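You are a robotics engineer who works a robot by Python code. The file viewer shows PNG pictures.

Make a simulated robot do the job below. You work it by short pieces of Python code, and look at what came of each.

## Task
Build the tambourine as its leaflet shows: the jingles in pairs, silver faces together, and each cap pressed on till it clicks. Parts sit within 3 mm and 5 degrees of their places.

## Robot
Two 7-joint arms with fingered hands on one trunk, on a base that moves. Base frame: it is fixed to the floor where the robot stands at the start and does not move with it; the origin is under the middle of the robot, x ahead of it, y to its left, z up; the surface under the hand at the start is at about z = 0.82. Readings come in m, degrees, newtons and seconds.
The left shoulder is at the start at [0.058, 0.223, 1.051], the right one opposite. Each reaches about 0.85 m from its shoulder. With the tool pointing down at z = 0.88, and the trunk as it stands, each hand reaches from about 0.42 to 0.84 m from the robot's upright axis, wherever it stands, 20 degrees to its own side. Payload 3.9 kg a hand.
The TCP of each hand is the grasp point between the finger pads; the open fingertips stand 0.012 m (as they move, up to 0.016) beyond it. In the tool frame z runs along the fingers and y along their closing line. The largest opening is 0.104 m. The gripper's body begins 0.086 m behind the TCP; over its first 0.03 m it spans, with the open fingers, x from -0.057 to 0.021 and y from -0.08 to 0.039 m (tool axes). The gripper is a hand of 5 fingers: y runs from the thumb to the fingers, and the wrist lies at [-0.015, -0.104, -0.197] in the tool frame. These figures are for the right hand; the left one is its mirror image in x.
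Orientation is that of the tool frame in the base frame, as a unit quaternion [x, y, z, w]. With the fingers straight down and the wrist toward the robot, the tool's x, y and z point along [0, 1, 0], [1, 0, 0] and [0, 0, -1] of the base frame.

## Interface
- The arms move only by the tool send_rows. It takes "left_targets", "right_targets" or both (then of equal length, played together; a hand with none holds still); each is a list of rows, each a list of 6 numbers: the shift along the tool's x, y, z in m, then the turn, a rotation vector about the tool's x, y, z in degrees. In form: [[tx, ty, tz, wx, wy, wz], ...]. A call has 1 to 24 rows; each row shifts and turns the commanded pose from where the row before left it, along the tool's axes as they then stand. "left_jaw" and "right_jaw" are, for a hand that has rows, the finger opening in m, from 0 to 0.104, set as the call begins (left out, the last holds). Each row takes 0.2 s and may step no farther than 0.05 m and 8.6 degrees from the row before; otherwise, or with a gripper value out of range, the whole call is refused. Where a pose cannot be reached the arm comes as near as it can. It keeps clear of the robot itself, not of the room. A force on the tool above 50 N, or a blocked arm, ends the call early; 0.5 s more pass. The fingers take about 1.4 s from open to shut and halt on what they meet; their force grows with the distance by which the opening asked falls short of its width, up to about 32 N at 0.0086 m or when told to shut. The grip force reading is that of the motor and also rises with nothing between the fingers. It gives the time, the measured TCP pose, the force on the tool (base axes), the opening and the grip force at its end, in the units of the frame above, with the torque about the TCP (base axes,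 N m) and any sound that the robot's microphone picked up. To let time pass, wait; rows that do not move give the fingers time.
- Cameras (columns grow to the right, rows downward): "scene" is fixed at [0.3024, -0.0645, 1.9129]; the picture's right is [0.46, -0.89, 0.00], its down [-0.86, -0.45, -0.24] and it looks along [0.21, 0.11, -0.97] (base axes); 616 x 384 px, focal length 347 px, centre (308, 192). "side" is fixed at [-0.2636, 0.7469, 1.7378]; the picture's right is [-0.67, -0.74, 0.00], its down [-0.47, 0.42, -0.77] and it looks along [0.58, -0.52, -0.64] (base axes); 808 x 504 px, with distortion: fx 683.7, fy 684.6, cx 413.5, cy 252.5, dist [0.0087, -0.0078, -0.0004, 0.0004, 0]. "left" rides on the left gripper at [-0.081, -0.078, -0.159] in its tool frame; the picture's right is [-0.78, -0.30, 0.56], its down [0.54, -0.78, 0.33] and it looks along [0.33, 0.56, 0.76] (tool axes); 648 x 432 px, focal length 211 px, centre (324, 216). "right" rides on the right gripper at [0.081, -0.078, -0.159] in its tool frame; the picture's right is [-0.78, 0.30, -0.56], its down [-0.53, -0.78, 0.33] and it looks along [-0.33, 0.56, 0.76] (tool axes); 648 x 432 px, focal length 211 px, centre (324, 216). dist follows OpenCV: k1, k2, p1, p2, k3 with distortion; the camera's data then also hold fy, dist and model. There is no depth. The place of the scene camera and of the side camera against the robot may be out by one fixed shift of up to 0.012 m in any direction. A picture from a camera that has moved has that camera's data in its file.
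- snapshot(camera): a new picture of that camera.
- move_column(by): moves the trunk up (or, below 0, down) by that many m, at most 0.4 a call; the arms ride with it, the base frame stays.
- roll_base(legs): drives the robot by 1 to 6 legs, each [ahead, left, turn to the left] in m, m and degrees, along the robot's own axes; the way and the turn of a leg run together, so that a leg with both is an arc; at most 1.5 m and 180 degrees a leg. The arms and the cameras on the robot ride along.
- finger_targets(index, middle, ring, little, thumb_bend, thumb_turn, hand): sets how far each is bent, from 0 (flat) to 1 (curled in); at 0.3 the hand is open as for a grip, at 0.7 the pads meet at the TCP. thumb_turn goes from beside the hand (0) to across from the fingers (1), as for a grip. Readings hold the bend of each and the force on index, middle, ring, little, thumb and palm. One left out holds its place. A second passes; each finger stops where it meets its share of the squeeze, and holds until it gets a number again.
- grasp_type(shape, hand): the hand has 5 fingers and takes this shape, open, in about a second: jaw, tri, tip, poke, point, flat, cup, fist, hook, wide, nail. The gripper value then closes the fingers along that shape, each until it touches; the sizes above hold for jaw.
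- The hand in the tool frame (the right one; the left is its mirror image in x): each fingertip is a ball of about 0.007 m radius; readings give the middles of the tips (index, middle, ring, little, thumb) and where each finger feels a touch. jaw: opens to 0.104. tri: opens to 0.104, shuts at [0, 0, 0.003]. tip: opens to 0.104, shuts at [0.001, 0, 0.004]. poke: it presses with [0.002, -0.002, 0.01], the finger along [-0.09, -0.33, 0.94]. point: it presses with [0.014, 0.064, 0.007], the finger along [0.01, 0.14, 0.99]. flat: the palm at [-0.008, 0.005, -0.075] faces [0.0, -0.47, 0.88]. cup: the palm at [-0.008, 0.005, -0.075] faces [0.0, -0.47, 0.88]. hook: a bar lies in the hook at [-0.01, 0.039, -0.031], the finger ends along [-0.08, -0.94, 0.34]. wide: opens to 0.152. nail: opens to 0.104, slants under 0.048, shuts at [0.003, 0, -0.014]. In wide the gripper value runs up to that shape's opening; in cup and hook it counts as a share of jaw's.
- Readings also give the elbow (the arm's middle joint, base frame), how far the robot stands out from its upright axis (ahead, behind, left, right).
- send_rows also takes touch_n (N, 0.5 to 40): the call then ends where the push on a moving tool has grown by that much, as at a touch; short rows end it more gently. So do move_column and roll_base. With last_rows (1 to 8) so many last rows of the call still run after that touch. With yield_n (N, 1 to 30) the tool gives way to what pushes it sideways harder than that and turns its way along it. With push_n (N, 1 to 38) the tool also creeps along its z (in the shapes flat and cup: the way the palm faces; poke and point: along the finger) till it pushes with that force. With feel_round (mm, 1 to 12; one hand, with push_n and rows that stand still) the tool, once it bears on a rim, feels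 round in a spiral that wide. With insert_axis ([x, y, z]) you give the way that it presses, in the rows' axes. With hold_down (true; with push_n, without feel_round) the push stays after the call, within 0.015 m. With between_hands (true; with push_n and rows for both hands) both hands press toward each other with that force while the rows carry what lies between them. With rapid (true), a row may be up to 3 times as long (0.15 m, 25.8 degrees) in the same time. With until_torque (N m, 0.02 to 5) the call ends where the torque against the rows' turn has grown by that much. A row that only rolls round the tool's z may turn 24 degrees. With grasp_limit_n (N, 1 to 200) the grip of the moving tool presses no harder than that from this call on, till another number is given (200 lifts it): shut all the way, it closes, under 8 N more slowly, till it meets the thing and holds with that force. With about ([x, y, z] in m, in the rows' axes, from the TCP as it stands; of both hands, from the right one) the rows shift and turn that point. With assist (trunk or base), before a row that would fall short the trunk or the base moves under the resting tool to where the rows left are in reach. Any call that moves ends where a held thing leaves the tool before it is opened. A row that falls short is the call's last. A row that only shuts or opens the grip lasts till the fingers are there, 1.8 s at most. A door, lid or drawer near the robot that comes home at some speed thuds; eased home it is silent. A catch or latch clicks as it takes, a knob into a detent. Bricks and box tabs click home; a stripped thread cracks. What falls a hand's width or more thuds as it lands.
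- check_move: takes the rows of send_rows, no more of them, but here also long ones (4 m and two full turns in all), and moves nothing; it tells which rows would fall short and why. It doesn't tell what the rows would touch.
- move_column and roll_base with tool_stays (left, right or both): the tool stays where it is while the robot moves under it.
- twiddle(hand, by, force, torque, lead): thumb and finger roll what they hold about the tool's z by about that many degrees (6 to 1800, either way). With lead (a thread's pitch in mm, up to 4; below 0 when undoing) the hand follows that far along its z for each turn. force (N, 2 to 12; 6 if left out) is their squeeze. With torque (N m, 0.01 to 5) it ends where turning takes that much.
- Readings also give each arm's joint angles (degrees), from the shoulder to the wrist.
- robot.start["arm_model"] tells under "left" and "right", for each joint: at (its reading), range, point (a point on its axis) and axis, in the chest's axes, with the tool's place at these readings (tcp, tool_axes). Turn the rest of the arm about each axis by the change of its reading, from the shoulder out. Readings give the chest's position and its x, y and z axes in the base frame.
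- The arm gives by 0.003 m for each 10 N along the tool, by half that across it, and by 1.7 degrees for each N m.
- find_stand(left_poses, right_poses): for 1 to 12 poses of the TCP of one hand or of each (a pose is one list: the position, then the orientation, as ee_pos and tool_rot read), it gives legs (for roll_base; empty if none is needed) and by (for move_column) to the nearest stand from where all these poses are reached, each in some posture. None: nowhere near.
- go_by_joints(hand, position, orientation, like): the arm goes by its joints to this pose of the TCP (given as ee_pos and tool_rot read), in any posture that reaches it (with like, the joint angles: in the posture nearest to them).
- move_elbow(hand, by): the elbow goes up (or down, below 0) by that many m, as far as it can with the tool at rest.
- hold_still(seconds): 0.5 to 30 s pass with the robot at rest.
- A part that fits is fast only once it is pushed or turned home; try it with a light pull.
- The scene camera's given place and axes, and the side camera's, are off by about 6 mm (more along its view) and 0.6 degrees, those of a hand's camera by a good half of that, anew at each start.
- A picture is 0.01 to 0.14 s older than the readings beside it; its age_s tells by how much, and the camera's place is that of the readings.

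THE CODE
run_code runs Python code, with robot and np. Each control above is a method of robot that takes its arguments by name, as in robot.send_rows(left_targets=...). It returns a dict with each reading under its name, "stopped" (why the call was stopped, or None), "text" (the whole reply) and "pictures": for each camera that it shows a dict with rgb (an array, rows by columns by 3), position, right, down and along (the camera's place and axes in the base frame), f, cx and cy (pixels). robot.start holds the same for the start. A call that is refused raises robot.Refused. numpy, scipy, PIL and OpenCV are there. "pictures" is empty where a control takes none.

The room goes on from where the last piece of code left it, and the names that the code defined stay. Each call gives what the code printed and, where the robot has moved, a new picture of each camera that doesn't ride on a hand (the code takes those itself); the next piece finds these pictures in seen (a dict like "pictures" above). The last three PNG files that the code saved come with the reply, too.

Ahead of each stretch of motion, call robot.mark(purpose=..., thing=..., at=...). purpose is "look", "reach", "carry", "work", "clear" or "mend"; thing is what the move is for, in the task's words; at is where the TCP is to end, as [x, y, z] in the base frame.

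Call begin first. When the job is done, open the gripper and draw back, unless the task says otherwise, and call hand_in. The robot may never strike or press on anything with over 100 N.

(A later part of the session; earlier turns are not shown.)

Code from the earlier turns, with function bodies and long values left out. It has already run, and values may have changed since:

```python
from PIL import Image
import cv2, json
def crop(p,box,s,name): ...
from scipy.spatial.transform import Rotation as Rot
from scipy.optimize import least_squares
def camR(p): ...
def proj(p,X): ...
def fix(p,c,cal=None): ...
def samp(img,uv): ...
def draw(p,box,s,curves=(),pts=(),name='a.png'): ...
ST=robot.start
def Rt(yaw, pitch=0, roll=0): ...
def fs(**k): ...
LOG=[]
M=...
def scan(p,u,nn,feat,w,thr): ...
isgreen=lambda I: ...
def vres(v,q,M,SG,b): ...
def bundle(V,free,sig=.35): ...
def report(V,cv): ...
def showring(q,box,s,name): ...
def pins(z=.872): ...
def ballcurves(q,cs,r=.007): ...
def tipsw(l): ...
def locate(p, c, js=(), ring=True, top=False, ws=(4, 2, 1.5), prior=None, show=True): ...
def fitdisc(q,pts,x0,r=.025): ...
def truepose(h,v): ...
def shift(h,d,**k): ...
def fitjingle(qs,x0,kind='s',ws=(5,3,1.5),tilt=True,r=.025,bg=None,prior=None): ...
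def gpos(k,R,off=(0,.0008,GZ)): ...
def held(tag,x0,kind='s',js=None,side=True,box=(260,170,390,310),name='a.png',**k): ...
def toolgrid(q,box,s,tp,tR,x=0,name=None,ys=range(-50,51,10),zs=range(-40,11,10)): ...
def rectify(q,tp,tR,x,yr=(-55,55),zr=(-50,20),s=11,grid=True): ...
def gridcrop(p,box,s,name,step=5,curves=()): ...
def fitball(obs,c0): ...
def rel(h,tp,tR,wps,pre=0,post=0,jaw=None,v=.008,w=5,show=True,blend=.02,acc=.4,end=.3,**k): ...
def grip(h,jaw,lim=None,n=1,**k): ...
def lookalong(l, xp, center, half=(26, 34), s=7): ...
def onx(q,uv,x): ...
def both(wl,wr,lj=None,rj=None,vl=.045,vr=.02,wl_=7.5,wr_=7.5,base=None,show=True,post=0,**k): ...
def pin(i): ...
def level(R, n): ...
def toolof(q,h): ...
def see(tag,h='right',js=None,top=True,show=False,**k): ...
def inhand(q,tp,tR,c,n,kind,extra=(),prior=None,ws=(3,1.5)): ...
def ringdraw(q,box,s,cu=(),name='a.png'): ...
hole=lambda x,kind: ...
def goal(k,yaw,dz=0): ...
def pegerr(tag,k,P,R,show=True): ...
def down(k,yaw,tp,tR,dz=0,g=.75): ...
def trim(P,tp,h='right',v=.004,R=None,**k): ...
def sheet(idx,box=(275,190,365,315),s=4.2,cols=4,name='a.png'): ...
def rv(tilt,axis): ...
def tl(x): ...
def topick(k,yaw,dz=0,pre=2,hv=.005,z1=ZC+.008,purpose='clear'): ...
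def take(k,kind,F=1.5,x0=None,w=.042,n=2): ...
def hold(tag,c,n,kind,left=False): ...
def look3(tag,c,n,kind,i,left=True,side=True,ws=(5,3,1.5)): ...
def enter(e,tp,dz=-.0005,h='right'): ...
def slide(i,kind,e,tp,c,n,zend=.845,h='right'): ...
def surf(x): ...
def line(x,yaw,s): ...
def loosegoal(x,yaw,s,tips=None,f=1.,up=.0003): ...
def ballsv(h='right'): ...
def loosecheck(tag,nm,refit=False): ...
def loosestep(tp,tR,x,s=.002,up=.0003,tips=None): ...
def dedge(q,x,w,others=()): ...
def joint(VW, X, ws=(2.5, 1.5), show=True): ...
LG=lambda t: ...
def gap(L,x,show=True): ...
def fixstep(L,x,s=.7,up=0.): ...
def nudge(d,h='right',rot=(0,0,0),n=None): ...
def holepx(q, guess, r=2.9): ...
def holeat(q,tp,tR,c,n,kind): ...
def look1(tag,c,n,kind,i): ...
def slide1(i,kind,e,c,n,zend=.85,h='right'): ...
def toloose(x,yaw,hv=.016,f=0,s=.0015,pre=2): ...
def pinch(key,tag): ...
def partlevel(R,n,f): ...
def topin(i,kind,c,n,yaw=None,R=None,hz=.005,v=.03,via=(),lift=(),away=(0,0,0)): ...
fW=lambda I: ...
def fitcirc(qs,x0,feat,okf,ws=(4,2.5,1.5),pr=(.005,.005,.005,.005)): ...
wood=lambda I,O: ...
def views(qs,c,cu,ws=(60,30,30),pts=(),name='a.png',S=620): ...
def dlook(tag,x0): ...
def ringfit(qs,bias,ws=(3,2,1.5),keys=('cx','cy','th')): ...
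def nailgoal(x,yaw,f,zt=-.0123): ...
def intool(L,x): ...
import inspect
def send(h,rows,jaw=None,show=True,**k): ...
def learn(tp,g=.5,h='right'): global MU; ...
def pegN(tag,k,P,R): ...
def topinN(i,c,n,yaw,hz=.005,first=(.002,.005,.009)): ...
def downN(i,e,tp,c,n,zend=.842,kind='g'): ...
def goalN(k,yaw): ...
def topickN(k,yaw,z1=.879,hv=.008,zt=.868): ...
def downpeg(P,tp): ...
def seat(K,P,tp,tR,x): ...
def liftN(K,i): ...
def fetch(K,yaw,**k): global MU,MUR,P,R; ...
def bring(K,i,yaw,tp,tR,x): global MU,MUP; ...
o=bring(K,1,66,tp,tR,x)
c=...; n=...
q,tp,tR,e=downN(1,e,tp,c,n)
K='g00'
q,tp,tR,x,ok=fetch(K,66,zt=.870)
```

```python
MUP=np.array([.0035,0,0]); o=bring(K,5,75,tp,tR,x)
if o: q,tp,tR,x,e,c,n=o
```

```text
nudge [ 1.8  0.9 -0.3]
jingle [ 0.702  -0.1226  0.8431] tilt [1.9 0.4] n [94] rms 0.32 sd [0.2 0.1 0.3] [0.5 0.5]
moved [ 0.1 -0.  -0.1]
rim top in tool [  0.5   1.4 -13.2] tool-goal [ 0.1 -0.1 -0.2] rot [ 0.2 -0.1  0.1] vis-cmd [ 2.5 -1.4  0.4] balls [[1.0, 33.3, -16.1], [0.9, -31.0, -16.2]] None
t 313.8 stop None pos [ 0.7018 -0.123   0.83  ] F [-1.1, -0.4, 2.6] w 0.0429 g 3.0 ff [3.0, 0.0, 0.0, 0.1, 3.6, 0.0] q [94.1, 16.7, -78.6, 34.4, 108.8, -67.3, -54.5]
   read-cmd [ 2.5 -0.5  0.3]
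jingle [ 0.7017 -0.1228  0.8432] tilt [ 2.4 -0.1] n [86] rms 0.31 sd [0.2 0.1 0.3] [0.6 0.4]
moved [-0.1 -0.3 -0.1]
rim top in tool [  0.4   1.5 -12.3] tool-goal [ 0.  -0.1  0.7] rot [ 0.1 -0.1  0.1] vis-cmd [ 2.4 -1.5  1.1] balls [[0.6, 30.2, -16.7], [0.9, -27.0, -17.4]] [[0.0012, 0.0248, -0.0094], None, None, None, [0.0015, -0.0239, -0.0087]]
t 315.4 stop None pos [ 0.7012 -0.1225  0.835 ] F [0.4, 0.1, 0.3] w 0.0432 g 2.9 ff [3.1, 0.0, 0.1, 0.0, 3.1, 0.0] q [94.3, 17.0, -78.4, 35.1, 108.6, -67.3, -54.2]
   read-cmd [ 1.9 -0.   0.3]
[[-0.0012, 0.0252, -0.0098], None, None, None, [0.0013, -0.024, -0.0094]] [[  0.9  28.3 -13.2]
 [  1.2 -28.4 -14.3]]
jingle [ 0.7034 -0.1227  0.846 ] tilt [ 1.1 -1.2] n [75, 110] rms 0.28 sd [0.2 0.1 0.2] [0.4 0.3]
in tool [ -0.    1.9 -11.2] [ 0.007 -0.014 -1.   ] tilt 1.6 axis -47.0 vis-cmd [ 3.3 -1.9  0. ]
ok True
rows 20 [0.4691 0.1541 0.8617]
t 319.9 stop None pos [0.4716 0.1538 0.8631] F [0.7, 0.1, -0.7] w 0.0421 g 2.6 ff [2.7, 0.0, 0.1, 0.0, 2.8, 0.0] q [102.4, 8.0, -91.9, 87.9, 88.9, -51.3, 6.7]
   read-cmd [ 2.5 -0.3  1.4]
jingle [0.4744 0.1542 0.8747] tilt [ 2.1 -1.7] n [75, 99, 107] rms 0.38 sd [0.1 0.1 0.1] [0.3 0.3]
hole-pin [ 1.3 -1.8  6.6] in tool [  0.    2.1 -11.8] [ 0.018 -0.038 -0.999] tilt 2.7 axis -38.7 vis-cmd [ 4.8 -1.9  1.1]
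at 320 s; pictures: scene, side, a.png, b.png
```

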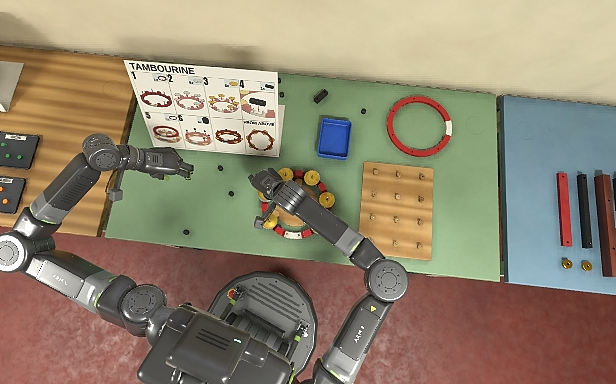

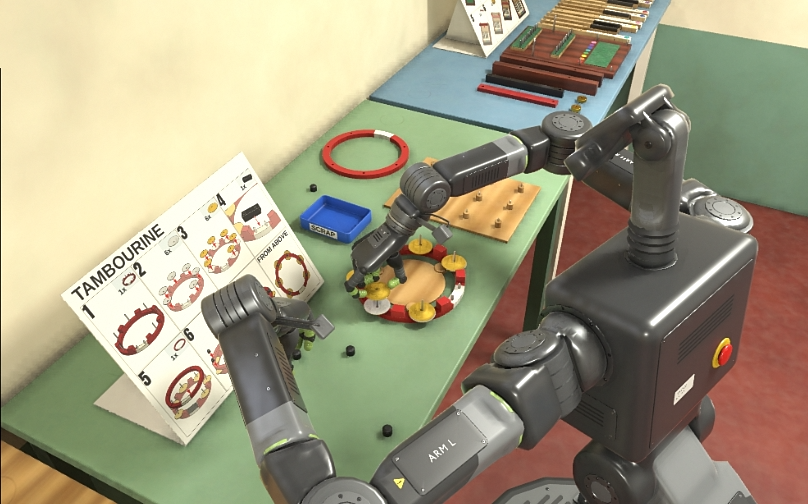

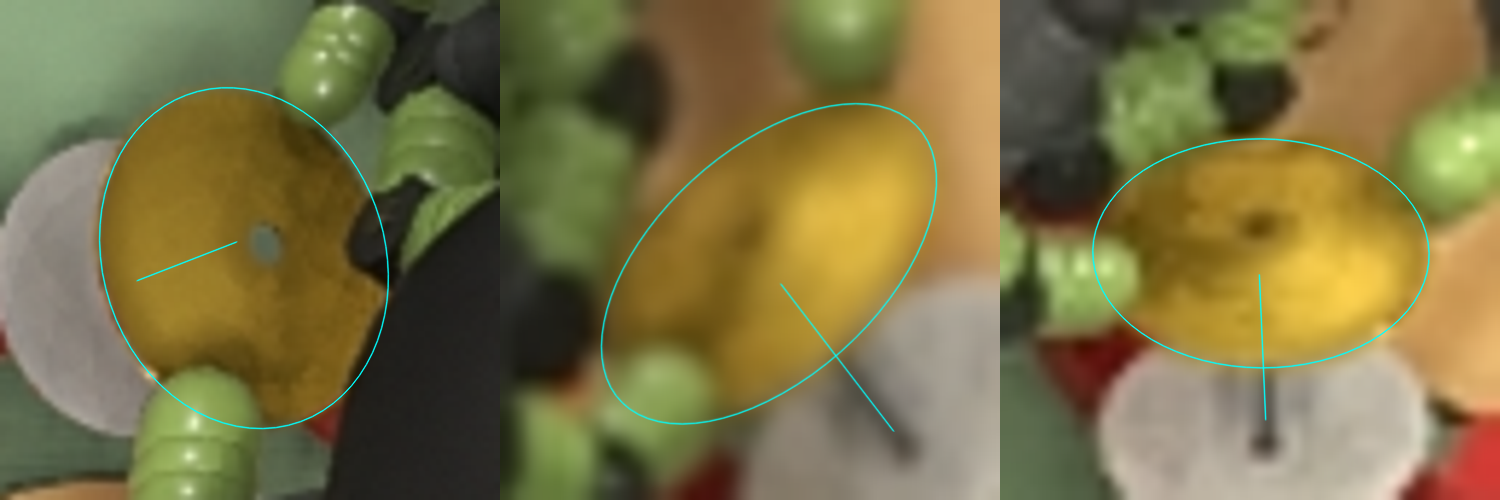

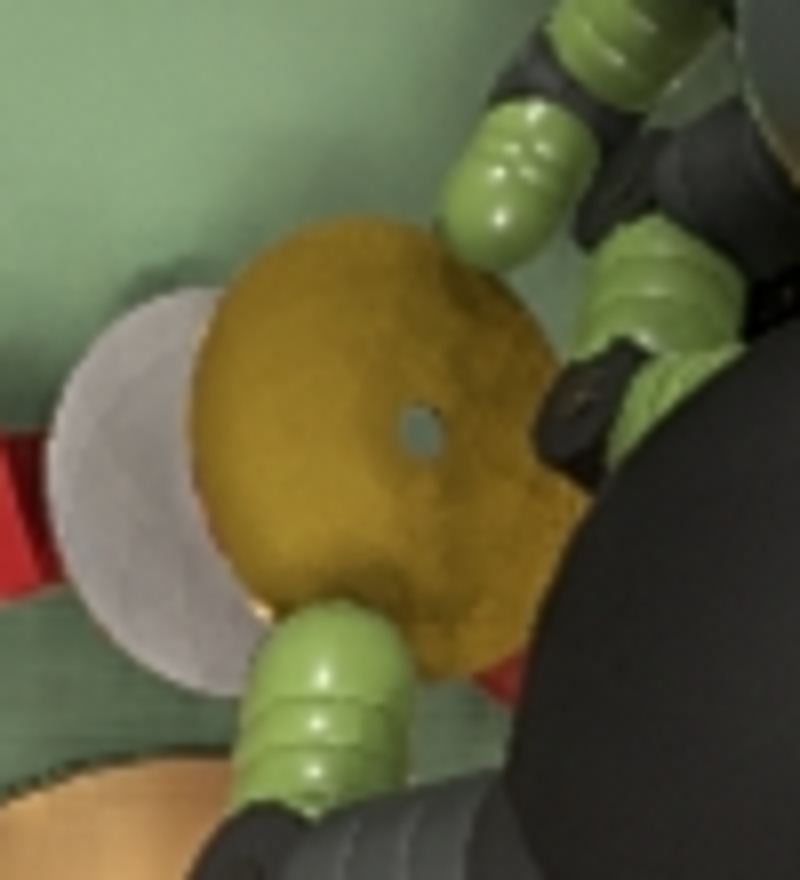

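```python
q,tp,tR,e=downN(5,e,tp,c,n)
Image.fromarray(q['rgb']).resize((1296,864),Image.BICUBIC).save('b.png')
```

```text
t 321.9 stop None pos [0.4718 0.1574 0.8399] F [-0.6, -0.5, -0.3] w 0.0417 g 2.9 ff [2.6, 0.1, 0.0, 0.0, 2.6, 0.1] q [100.5, 7.3, -94.0, 87.4, 86.9, -48.9, 7.3]
   read-cmd [ 3.8  1.7 -1. ]
hole-pin [ -0.2   1.7 -15.6] vis-cmd [ 4.5 -0.  -0.3] [[-0.001, 0.0235, -0.009], None, None, None, [0.0035, -0.0243, -0.0077]]
at 322 s; pictures: scene, side, a.png, b.png
```

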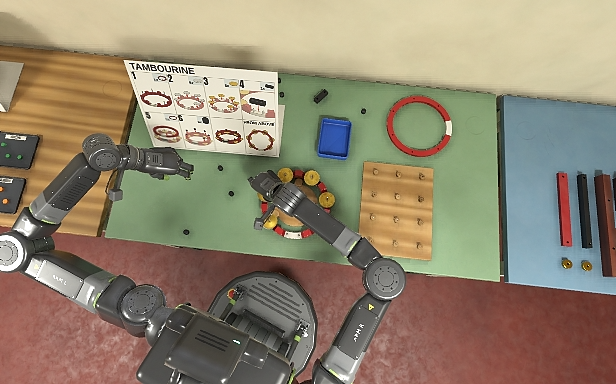

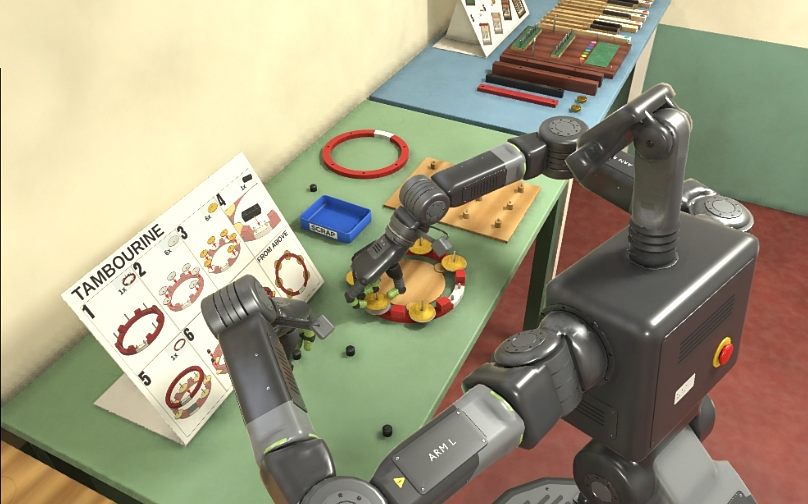

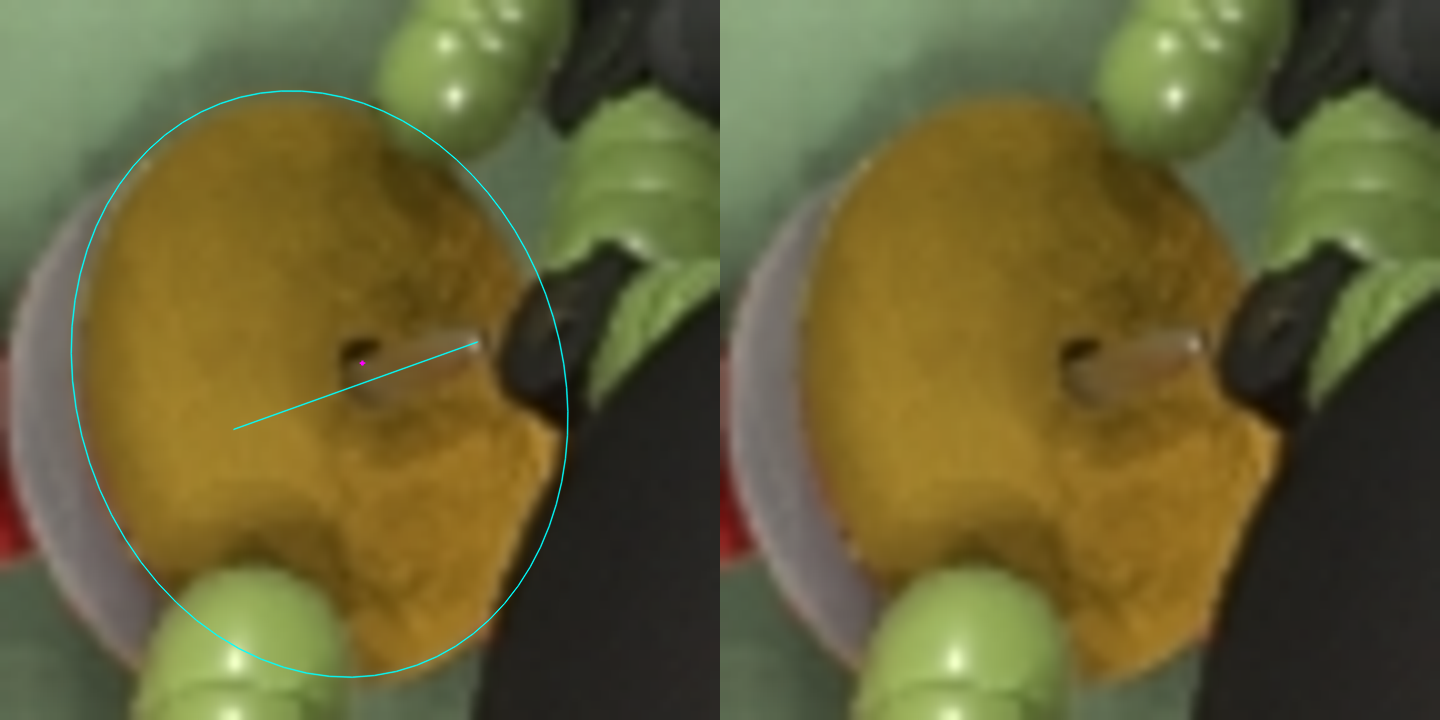

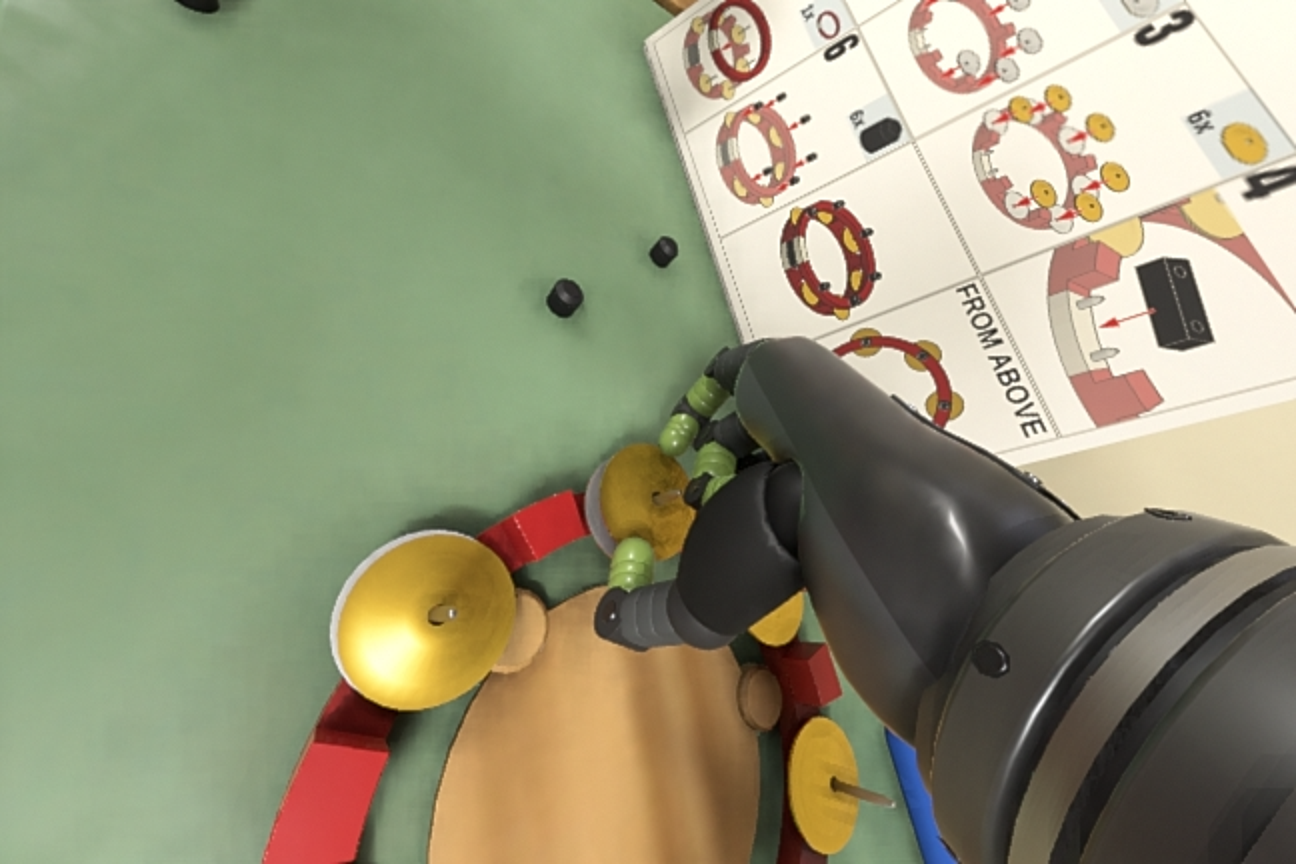

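```python
sd_=fix(robot.snapshot(camera='side')['pictures']['side'],'side'); sc_=fix(robot.snapshot(camera='scene')['pictures']['scene'],'scene')
B0=np.array([.868,.165,.832])
cands=[]
for l in LOG:
    if l['c']=='right' and 'q' in l:
        q_=l['q']; u=proj(q_,B0)[0]; d=(B0-q_['position'])@camR(q_)[2]
        if d>0 and 15<u[0]<630 and 15<u[1]<415: cands.append((l['tag'],np.round(u),round(d,3)))
print(cands[-45:])
ims=[]
for q_ in (LG('g00b')['q'],LG('q3a')['q'],LG('g01a')['q'],sc_):
    u=proj(q_,B0)[0].astype(int); ims.append(draw(q_,(u[0]-22,u[1]-22,u[0]+22,u[1]+22),11,pts=[B0],name=None))
Image.fromarray(np.hstack(ims)).save('a.png')
crop(sc_,(250,60,470,260),6,'b.png')
```

```text
[('p5b', array([478., 300.]), np.float64(0.406)), ('p5c', array([492., 300.]), np.float64(0.39)), ('p4a', array([415., 191.]), np.float64(0.427)), ('p4b', array([418., 190.]), np.float64(0.423)), ('p4c', array([428., 185.]), np.float64(0.406)), ('Cover', array([383., 158.]), np.float64(0.628)), ('Cpre', array([394., 152.]), np.float64(0.597)), ('Cat', array([396., 150.]), np.float64(0.593)), ('Cat2', array([395., 151.]), np.float64(0.593)), ('Cg', array([395., 150.]), np.float64(0.593)), ('Copen', array([395., 151.]), np.float64(0.594)), ('Bpre', array([442., 137.]), np.float64(0.567)), ('Bpre2', array([423.,  95.]), np.float64(0.54)), ('Bat', array([424.,  94.]), np.float64(0.538)), ('Bat2', array([423.,  94.]), np.float64(0.537)), ('Bg', array([423.,  94.]), np.float64(0.538)), ('Bl', array([415., 104.]), np.float64(0.561)), ('p3a', array([358., 129.]), np.float64(0.408)), ('p3b', array([360., 127.]), np.float64(0.404)), ('p3c', array([370., 121.]), np.float64(0.388)), ('C2pre', array([435., 130.]), np.float64(0.529)), ('C2pre2', array([428., 112.]), np.float64(0.517)), ('C2at', array([430.,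 112.]), np.float64(0.514)), ('C2g', array([430., 112.]), np.float64(0.514)), ('p6a', array([361.,  88.]), np.float64(0.503)), ('q3a', array([294.,  59.]), np.float64(0.319)), ('q3c', array([302.,  46.]), np.float64(0.304)), ('q6a', array([324.,  21.]), np.float64(0.413)), ('q6c', array([327.,  20.]), np.float64(0.411)), ('q4a', array([421., 187.]), np.float64(0.414)), ('q4c', array([431., 182.]), np.float64(0.401)), ('g11a', array([376.,  64.]), np.float64(0.433)), ('g11b', array([379.,  61.]), np.float64(0.429)), ('g11c', array([379.,  61.]), np.float64(0.428)), ('g11d', array([379.,  61.]), np.float64(0.429)), ('g11l', array([378.,  62.]), np.float64(0.43)), ('q1a', array([452., 184.]), np.float64(0.503)), ('q1c', array([458., 180.]), np.float64(0.491)), ('g00a', array([387., 107.]), np.float64(0.39)), ('g00b', array([389., 101.]), np.float64(0.383)), ('g00c', array([390., 102.]), np.float64(0.383)), ('g00d', array([389., 103.]), np.float64(0.384)), ('g00l', array([387., 104.]), np.float64(0.387)), ('q5a', array([482., 297.]), np.float64(0.404)), ('q5c', array([498., 299.]), np.float64(0.386))]
at 322 s; pictures: a.png, b.png
```

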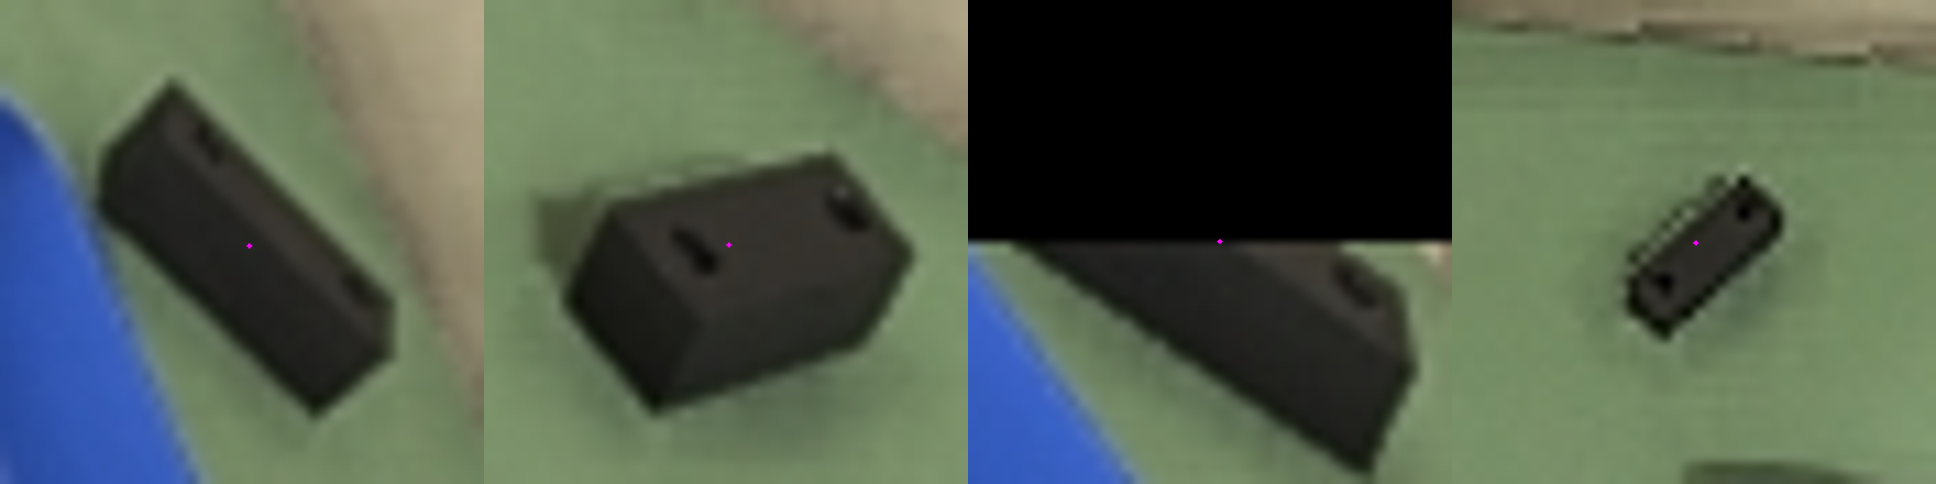

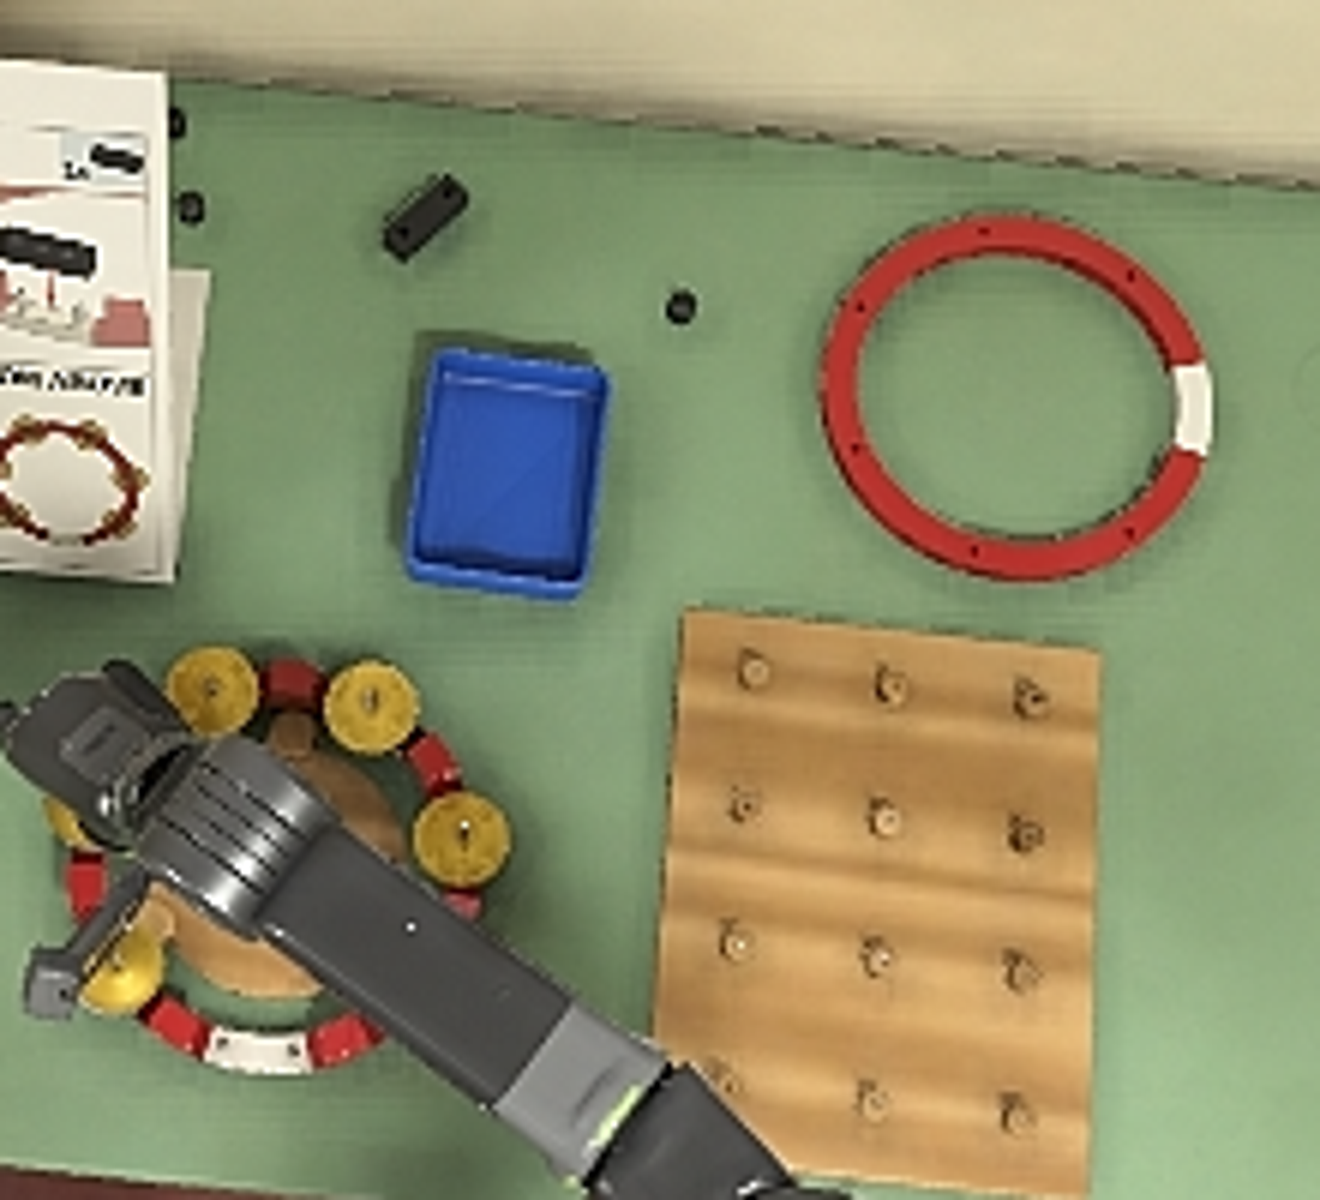

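```python
from scipy.spatial import ConvexHull
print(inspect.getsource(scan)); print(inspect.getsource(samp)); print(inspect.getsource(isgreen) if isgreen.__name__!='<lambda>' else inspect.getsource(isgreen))
def boxv(c,R,d): return np.asarray(c)+R.apply(np.array([[i,j,k] for i in(-.5,.5) for j in(-.5,.5) for k in(-.5,.5)])*d)
def hull(q,V):
    u=proj(q,V); h=ConvexHull(u).vertices; return u[h]
def darkedges(q,V,w,bg=None,dk=75,step=1.):
    H=hull(q,V); out=[]; lum=q['rgb'].astype(np.float32)
    for a,b in zip(H,np.roll(H,-1,0)):
        L=np.linalg.norm(b-a); t=(b-a)/max(L,1e-9); n=np.array([t[1],-t[0]]); n*=np.sign(n@((a+b)/2-H.mean(0)))
        ss=np.arange(.8,L-.8,step) if L>3 else [L/2]
        for s in ss: out.append(np.r_[a+t*s,n])
    out=np.array(out); U,N=out[:,:2],out[:,2:]; ts=np.arange(-w-1.5,w+1.51,.25); E=[]
    for u,n in zip(U,N):
        pr=samp(q['rgb'],u+ts[:,None]*n); g=pr[:,1].astype(float); d=g[4:]-g[:-4]; tt=ts[2:-2]; m=np.abs(tt)<=w; i=np.argmax(np.where(m,d,-1e9))
        if d[i]<8 or i==0 or i==len(d)-1: continue
        I=samp(q['rgb'],(u+(tt[i]-1.6)*n)[None])[0]; O=samp(q['rgb'],(u+(tt[i]+1.8)*n)[None])[0]
        if I.max()>dk or O[1]<I[1]+22 or (bg is not None and not bg(O[None])[0]): continue
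        k=np.abs(ts-tt[i])<=1.7; lo,hi=float(I[1]),float(O[1]); f=np.clip((g[k]-lo)/(hi-lo),0,1); e=ts[k][-1]+.125-f.sum()*.25
        E.append(np.r_[u+e*n,n])
    return np.array(E).reshape(-1,4)
def hullres(q,V,E):
    u=proj(q,V); return (u@E[:,2:].T).max(0)-(E[:,:2]*E[:,2:]).sum(1)
def fitdark(qs,model,x0,sd,ws=(4,2.5,1.5),bg=None,show=True,dk=75,bias=0.):
    x=np.array(x0,float); x0=x.copy(); sd=np.array(sd,float)
    for w in ws:
        Es=[darkedges(q_,model(x),w,bg,dk) for q_ in qs]
        def f(z):
            V=model(z); e=np.concatenate([hullres(q_,V,E)+bias for q_,E in zip(qs,Es) if len(E)])/.3
            return np.r_[np.sign(e)*np.sqrt(2*(np.sqrt(1+e*e)-1))*.6,(z-x0)/sd]
        s=least_squares(f,x,x_scale=np.minimum(sd,.01)); x=s.x
    if show: print('fit',np.round(x,4),[len(E) for E in Es],'rms',np.round(np.std(s.fun[:-len(x)])/2,2),'sd',np.round(np.sqrt(np.diag(np.linalg.inv(s.jac.T@s.jac)))*1000,1))
    return x
def showhull(qs,V,w=22,S=480,name='a.png',pts=()):
    ims=[]
    for q_ in qs:
        H=hull(q_,V); u=H.mean(0).astype(int); ww=max(w,int(np.ptp(H,axis=0).max()*.75)); box=(u[0]-ww,u[1]-ww,u[0]+ww,u[1]+ww); s=S/2/ww
        im=draw(q_,box,s,pts=pts,name=None); cv2.polylines(im,[np.round(((H-box[:2])*s-.5)*16).astype(np.int32)],True,(0,255,255),1,cv2.LINE_AA,4); ims.append(cv2.resize(im,(S,S)))
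    Image.fromarray(np.hstack(ims)).save(name)
Z0=M['z0']
bm=lambda z:boxv([z[0],z[1],Z0+z[5]/2],Rot.from_euler('z',z[2]),z[3:6])
qs=[LG(t)['q'] for t in('g00b','q3a','q3c','g11b','g00a')]+[sc_]
XB=fitdark(qs,bm,[.868,.165,np.radians(-18),.053,.018,.016],[.01,.01,.2,.01,.01,.01],bg=isgreen); print(np.degrees(XB[2]))
showhull(qs[:4],bm(XB))
```

```text
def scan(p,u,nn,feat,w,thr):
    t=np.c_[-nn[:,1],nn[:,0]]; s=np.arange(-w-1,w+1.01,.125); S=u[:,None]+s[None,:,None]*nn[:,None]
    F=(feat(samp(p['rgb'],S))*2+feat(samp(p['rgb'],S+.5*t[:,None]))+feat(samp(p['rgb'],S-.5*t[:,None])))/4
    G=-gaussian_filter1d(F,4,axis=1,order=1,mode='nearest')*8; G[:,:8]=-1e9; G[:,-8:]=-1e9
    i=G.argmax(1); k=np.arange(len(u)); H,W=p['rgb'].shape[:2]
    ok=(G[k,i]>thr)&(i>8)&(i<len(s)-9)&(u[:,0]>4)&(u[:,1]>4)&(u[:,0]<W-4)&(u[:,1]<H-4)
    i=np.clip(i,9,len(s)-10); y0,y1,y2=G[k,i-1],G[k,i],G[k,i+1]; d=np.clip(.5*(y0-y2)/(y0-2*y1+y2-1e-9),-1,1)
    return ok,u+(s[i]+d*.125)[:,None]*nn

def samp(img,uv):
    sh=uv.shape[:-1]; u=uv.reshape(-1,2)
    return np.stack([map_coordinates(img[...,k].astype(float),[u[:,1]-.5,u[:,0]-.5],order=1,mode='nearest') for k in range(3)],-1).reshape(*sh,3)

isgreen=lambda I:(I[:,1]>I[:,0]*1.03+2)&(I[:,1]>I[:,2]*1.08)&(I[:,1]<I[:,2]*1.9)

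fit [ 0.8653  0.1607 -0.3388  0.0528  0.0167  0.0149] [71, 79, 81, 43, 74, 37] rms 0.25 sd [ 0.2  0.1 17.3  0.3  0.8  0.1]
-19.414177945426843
at 322 s; pictures: a.png
```

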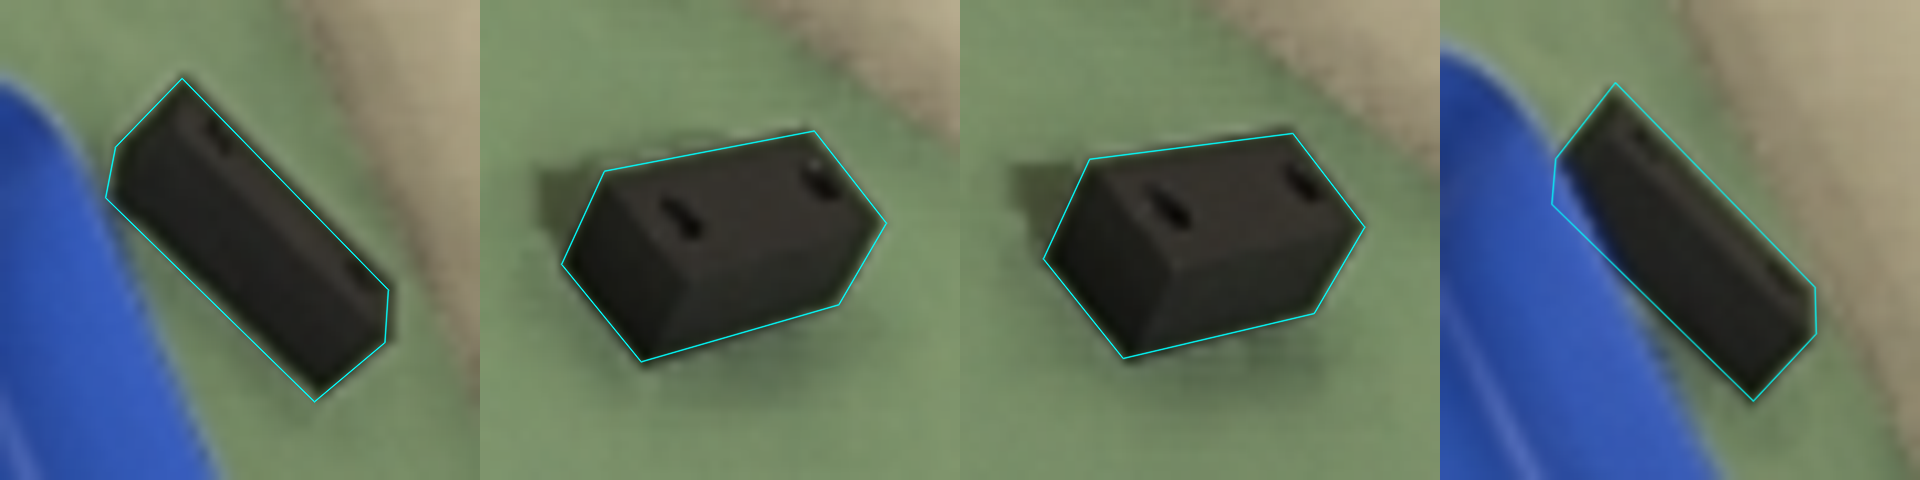

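```python
A24=np.linspace(0,2*np.pi,40,endpoint=False)
def capv(c,r=.007,h=.014,ch=.0015,R=None):
    o=np.vstack([np.c_[rr*np.cos(A24),rr*np.sin(A24),np.full(len(A24),z)] for rr,z in((r,0),(r,h-ch),(r-ch,h))])
    return np.asarray(c)+(o if R is None else R.apply(o))
CAP0={1:(.483,.338),2:(.426,.262),3:(.251,.325),4:(.885,.008),5:(.813,.288),6:(.857,.325)}
ql=see('capsl','left',top=False)[0]
VW={1:[LG('q5c')['q'],LG('q5a')['q'],sc_],2:[LG('q5c')['q'],LG('q5a')['q'],ql,sc_,sd_],3:[sc_,sd_,ql],4:[LG('q3a')['q'],LG('g10a')['q'],LG('g01a')['q'],sc_,sd_],5:[LG('g00b')['q'],LG('g00a')['q'],LG('g11b')['q'],sc_],6:[LG('g00b')['q'],LG('g00a')['q'],LG('g11b')['q'],LG('q3a')['q']]}
CAP={}; rows_=[]
for k,v in VW.items():
    v=[q_ for q_ in v if (lambda u:6<u[0]<q_['rgb'].shape[1]-6 and 6<u[1]<q_['rgb'].shape[0]-6)(proj(q_,np.r_[CAP0[k],.83])[0])]; VW[k]=v
    z=fitdark(v,lambda z:capv([z[0],z[1],Z0],z[2],z[3]),[*CAP0[k],.007,.014],[.01,.01,.001,.002],ws=(4,3,2,1.5),bg=isgreen); CAP[k]=z
    showhull((v*3)[:5],capv([z[0],z[1],Z0],z[2],z[3]),w=14,S=300,name='t.png'); rows_.append(np.array(Image.open('t.png')))
Image.fromarray(np.vstack(rows_)).save('a.png')
```

```text
fit [0.4819 0.3339 0.0076 0.0134] [56, 54, 42] rms 0.14 sd [0.1 0.2 0.1 0.3]
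fit [0.4247 0.2588 0.0078 0.0125] [54, 50, 46, 42, 45] rms 0.21 sd [0.1 0.1 0.1 0.2]
fit [0.2527 0.3208 0.008  0.0116] [41, 46, 44] rms 0.24 sd [0.1 0.1 0.1 0.4]
fit [0.8841 0.0061 0.0077 0.013 ] [43, 55, 42, 41] rms 0.19 sd [0.2 0.1 0.1 0.2]
fit [0.8095 0.2834 0.0073 0.0142] [56, 56, 52, 36] rms 0.29 sd [0.2 0.4 0.1 0.2]
fit [0.8531 0.3209 0.0074 0.0139] [31, 30, 28] rms 0.24 sd [0.3 0.6 0.2 1.6]
at 322 s; pictures: t.png, a.png
```

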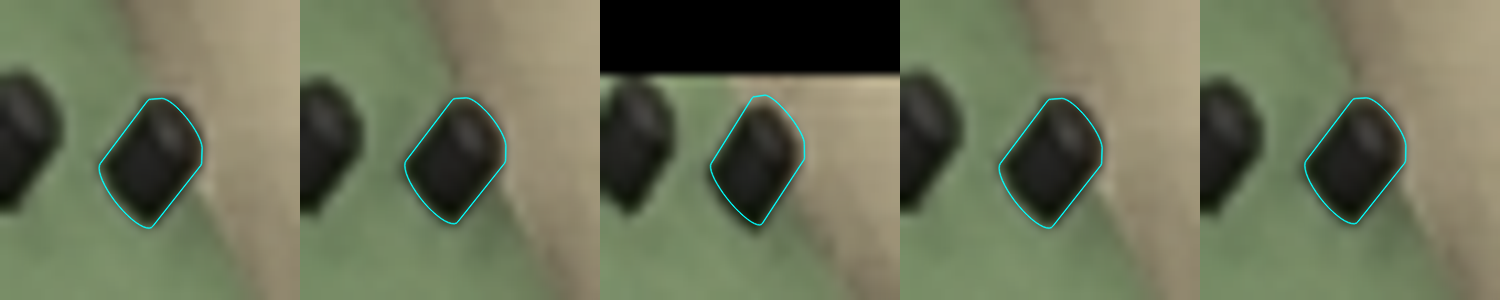

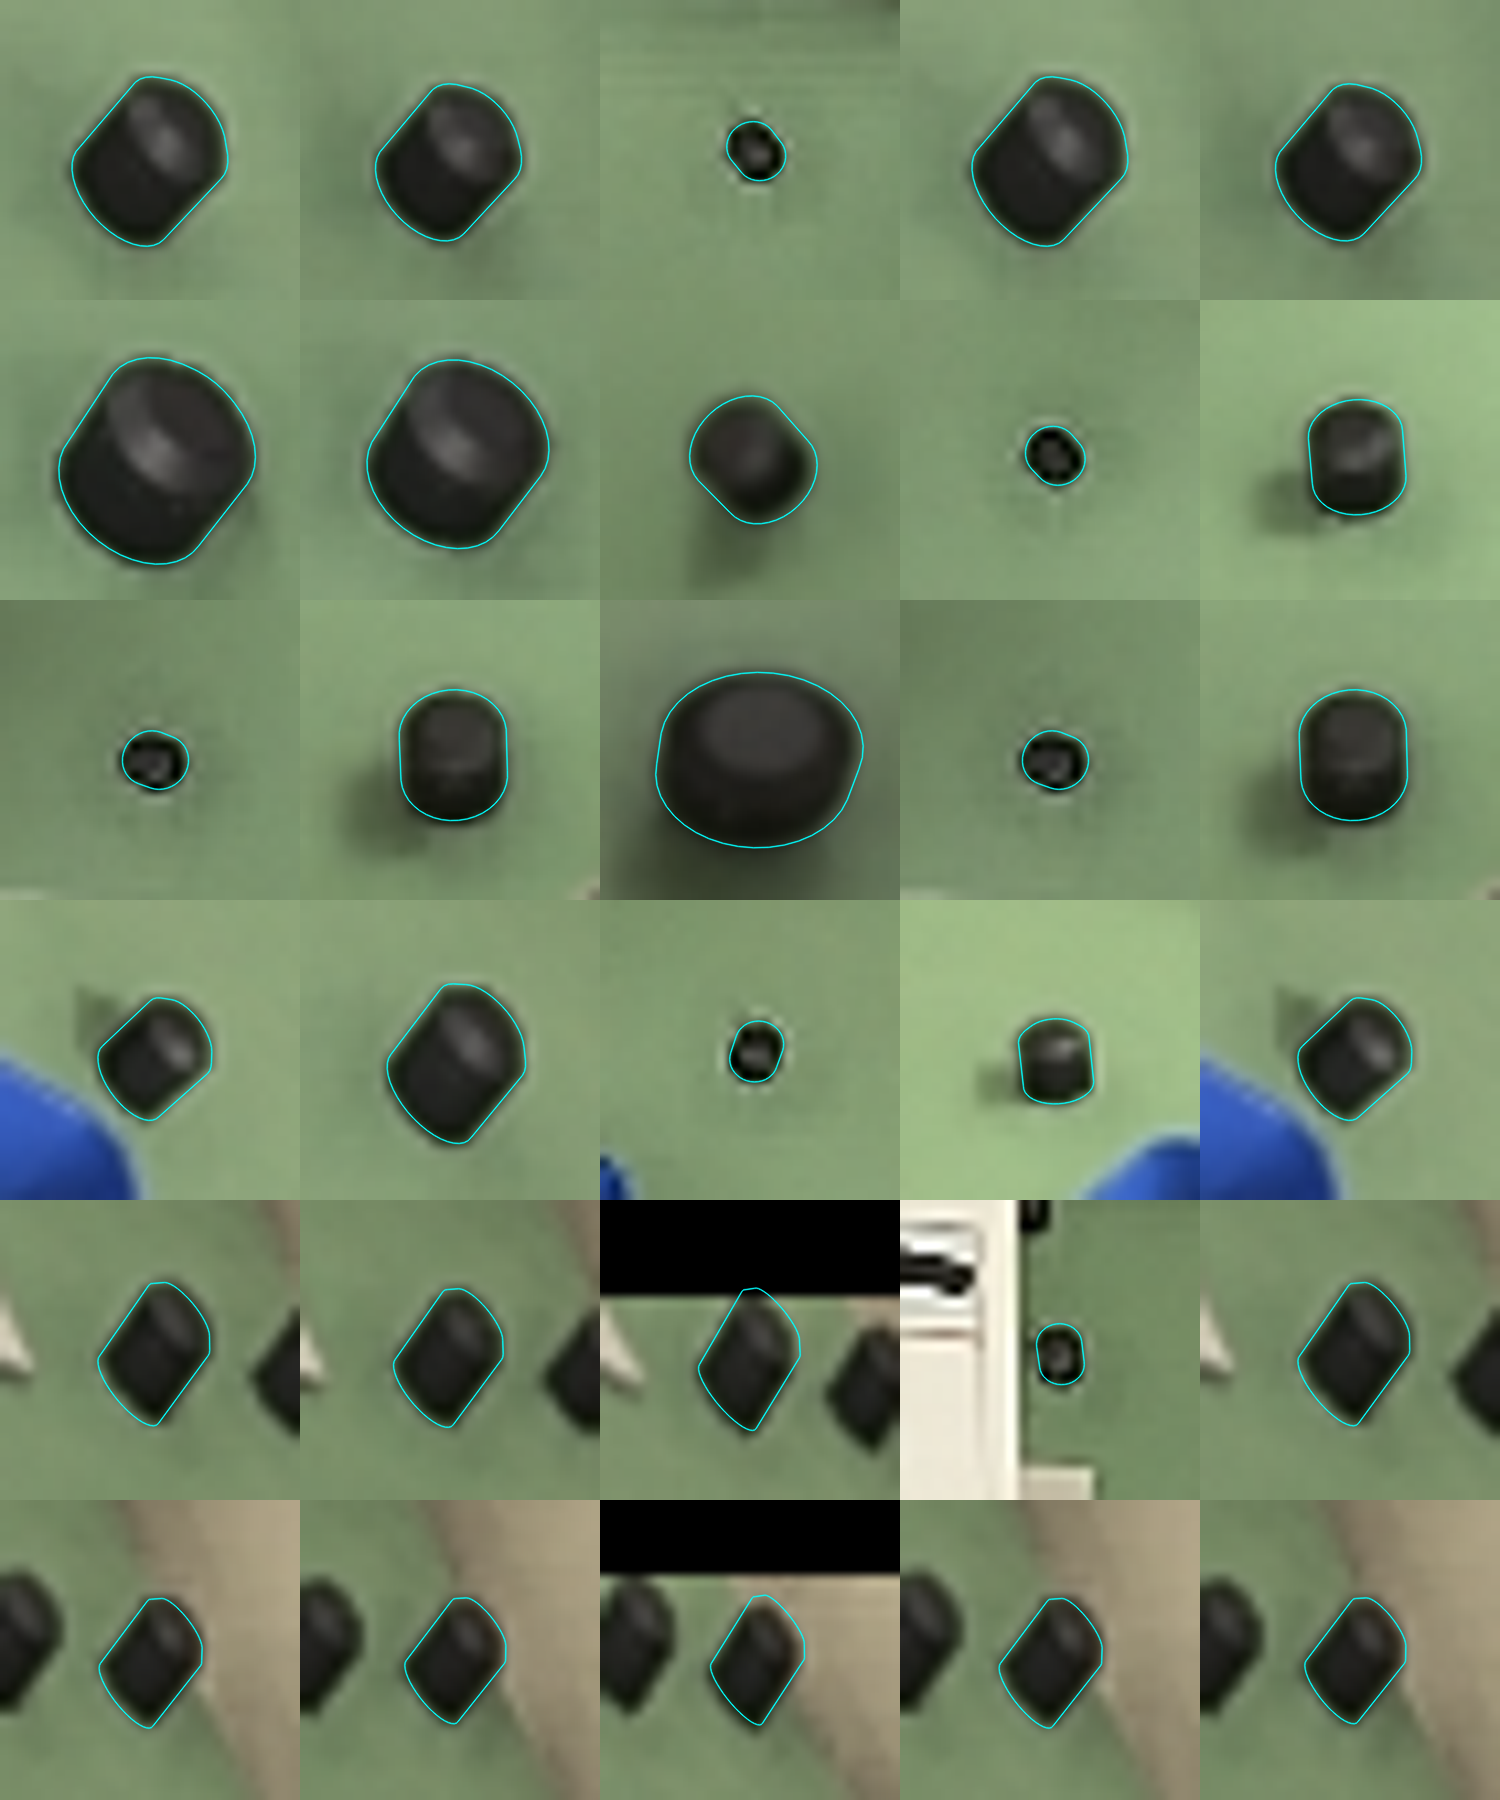

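```python
C=np.array([M['cx'],M['cy']]); TH=np.degrees(M['th']); pol=lambda c,r,a,z:np.r_[np.asarray(c)[:2]+r*np.array([np.cos(np.radians(a)),np.sin(np.radians(a))]),z]
bp=(np.r_[XB[:2],.835],Rt(70.6)); bl=(pol(C,.098,TH,.846),Rt(TH+180)); bl2=(pol(C,.098,TH,.88),Rt(TH+180))
TC=np.array([M['tx'],M['ty']])
print('block',fs(right=[bp,bl,bl2]))
for a in (60,85,110):
    rp=(pol(TC,.1,a,.834),Rt(a)); rl=(pol(C,.1,a-89.7,.861),Rt(a-89.7)); rl2=(pol(C,.1,a-89.7,.89),Rt(a-89.7))
    print('ring far',a,fs(right=[rp,rl,rl2]))
for a in (-120,-95):
    rp=(pol(TC,.1,a,.834),Rt(a+180)); rl=(pol(C,.1,a-89.7,.861),Rt(a+180-89.7))
    print('ring near',a,fs(right=[rp,rl]))
c4=(np.r_[CAP[4][:2],.834],Rt(40)); c5=(np.r_[CAP[5][:2],.834],Rt(105,0,-10)); c6=(np.r_[CAP[6][:2],.834],Rt(108,0,-35))
print(np.round(c6[1].as_matrix(),2))
print('c6',fs(right=[c6])); print('c456',fs(right=[c4,c5,c6]))
Image.fromarray(np.hstack([LG('q3a')['q']['rgb'],LG('q4a')['q']['rgb']])).resize((1944,648),Image.BICUBIC).save('a.png')
print({k:(v if k!='pictures' else 0) for k,v in robot.start['arm_model']['right'].items()} if isinstance(robot.start['arm_model']['right'],dict) else robot.start['arm_model']['right'])
```

```text
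block legs: [[0.225, -0.225, 0.0], [0.0, 0.0, 60.0]]
by: 0.0
ring far 60 legs: [[0.3, -0.15, 0.0], [0.0, 0.0, 30.0]]
by: 0.0
ring far 85 legs: [[0.3, -0.15, 0.0], [0.0, 0.0, 30.0]]
by: 0.0
ring far 110 legs: [[0.3, -0.15, 0.0], [0.0, 0.0, 30.0]]
by: 0.0
ring near -120 legs: [[0.225, -0.075, 0.0], [0.0, 0.0, 30.0]]
by: 0.0
ring near -95 legs: [[0.225, -0.15, 0.0], [0.0, 0.0, 60.0]]
by: 0.0
[[-0.78 -0.31  0.55]
 [-0.25  0.95  0.18]
 [-0.57  0.   -0.82]]
c6 legs: [[0.225, 0.075, 0.0], [0.0, 0.0, 30.0]]
by: 0.0
c456 legs: [[0.225, 0.075, 0.0], [0.0, 0.0, 30.0]]
by: 0.0
{'at': [106.83, 45.76, -52.03, 91.27, -110.68, 105.11, -144.14], 'range': [[-66.0, 170.0], [-23.0, 147.0], [-147.0, 147.0], [2.0, 144.0], [-164.0, 164.0], [-115.0, 115.0], [-172.0, 172.0]], 'point': [[0.0371, -0.1526, 0.0004], [0.0371, -0.2222, 0.0005], [0.1026, -0.2926, 0.0206], [0.2628, -0.4458, 0.0825], [0.3098, -0.4051, 0.1593], [0.3809, -0.2886, 0.3132], [0.4209, -0.2886, 0.2755]], 'axis': [[-0.0001, -1.0, 0.0008], [0.2921, -0.0008, -0.9564], [0.6671, -0.7163, 0.2044], [-0.6519, -0.4286, 0.6256], [0.3456, 0.5664, 0.7482], [-0.4012, 0.8099, -0.4278], [0.7289, -0.0005, -0.6846]], 'slides': [False, False, False, False, False, False, False], 'tcp': [0.5173, -0.2738, 0.1365], 'tool_axes': [[-0.0002, 1.0, -0.001], [0.9854, 0.0003, 0.1701], [0.1701, -0.0009, -0.9854]]}
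at 322 s; pictures: scene, side, a.png
```

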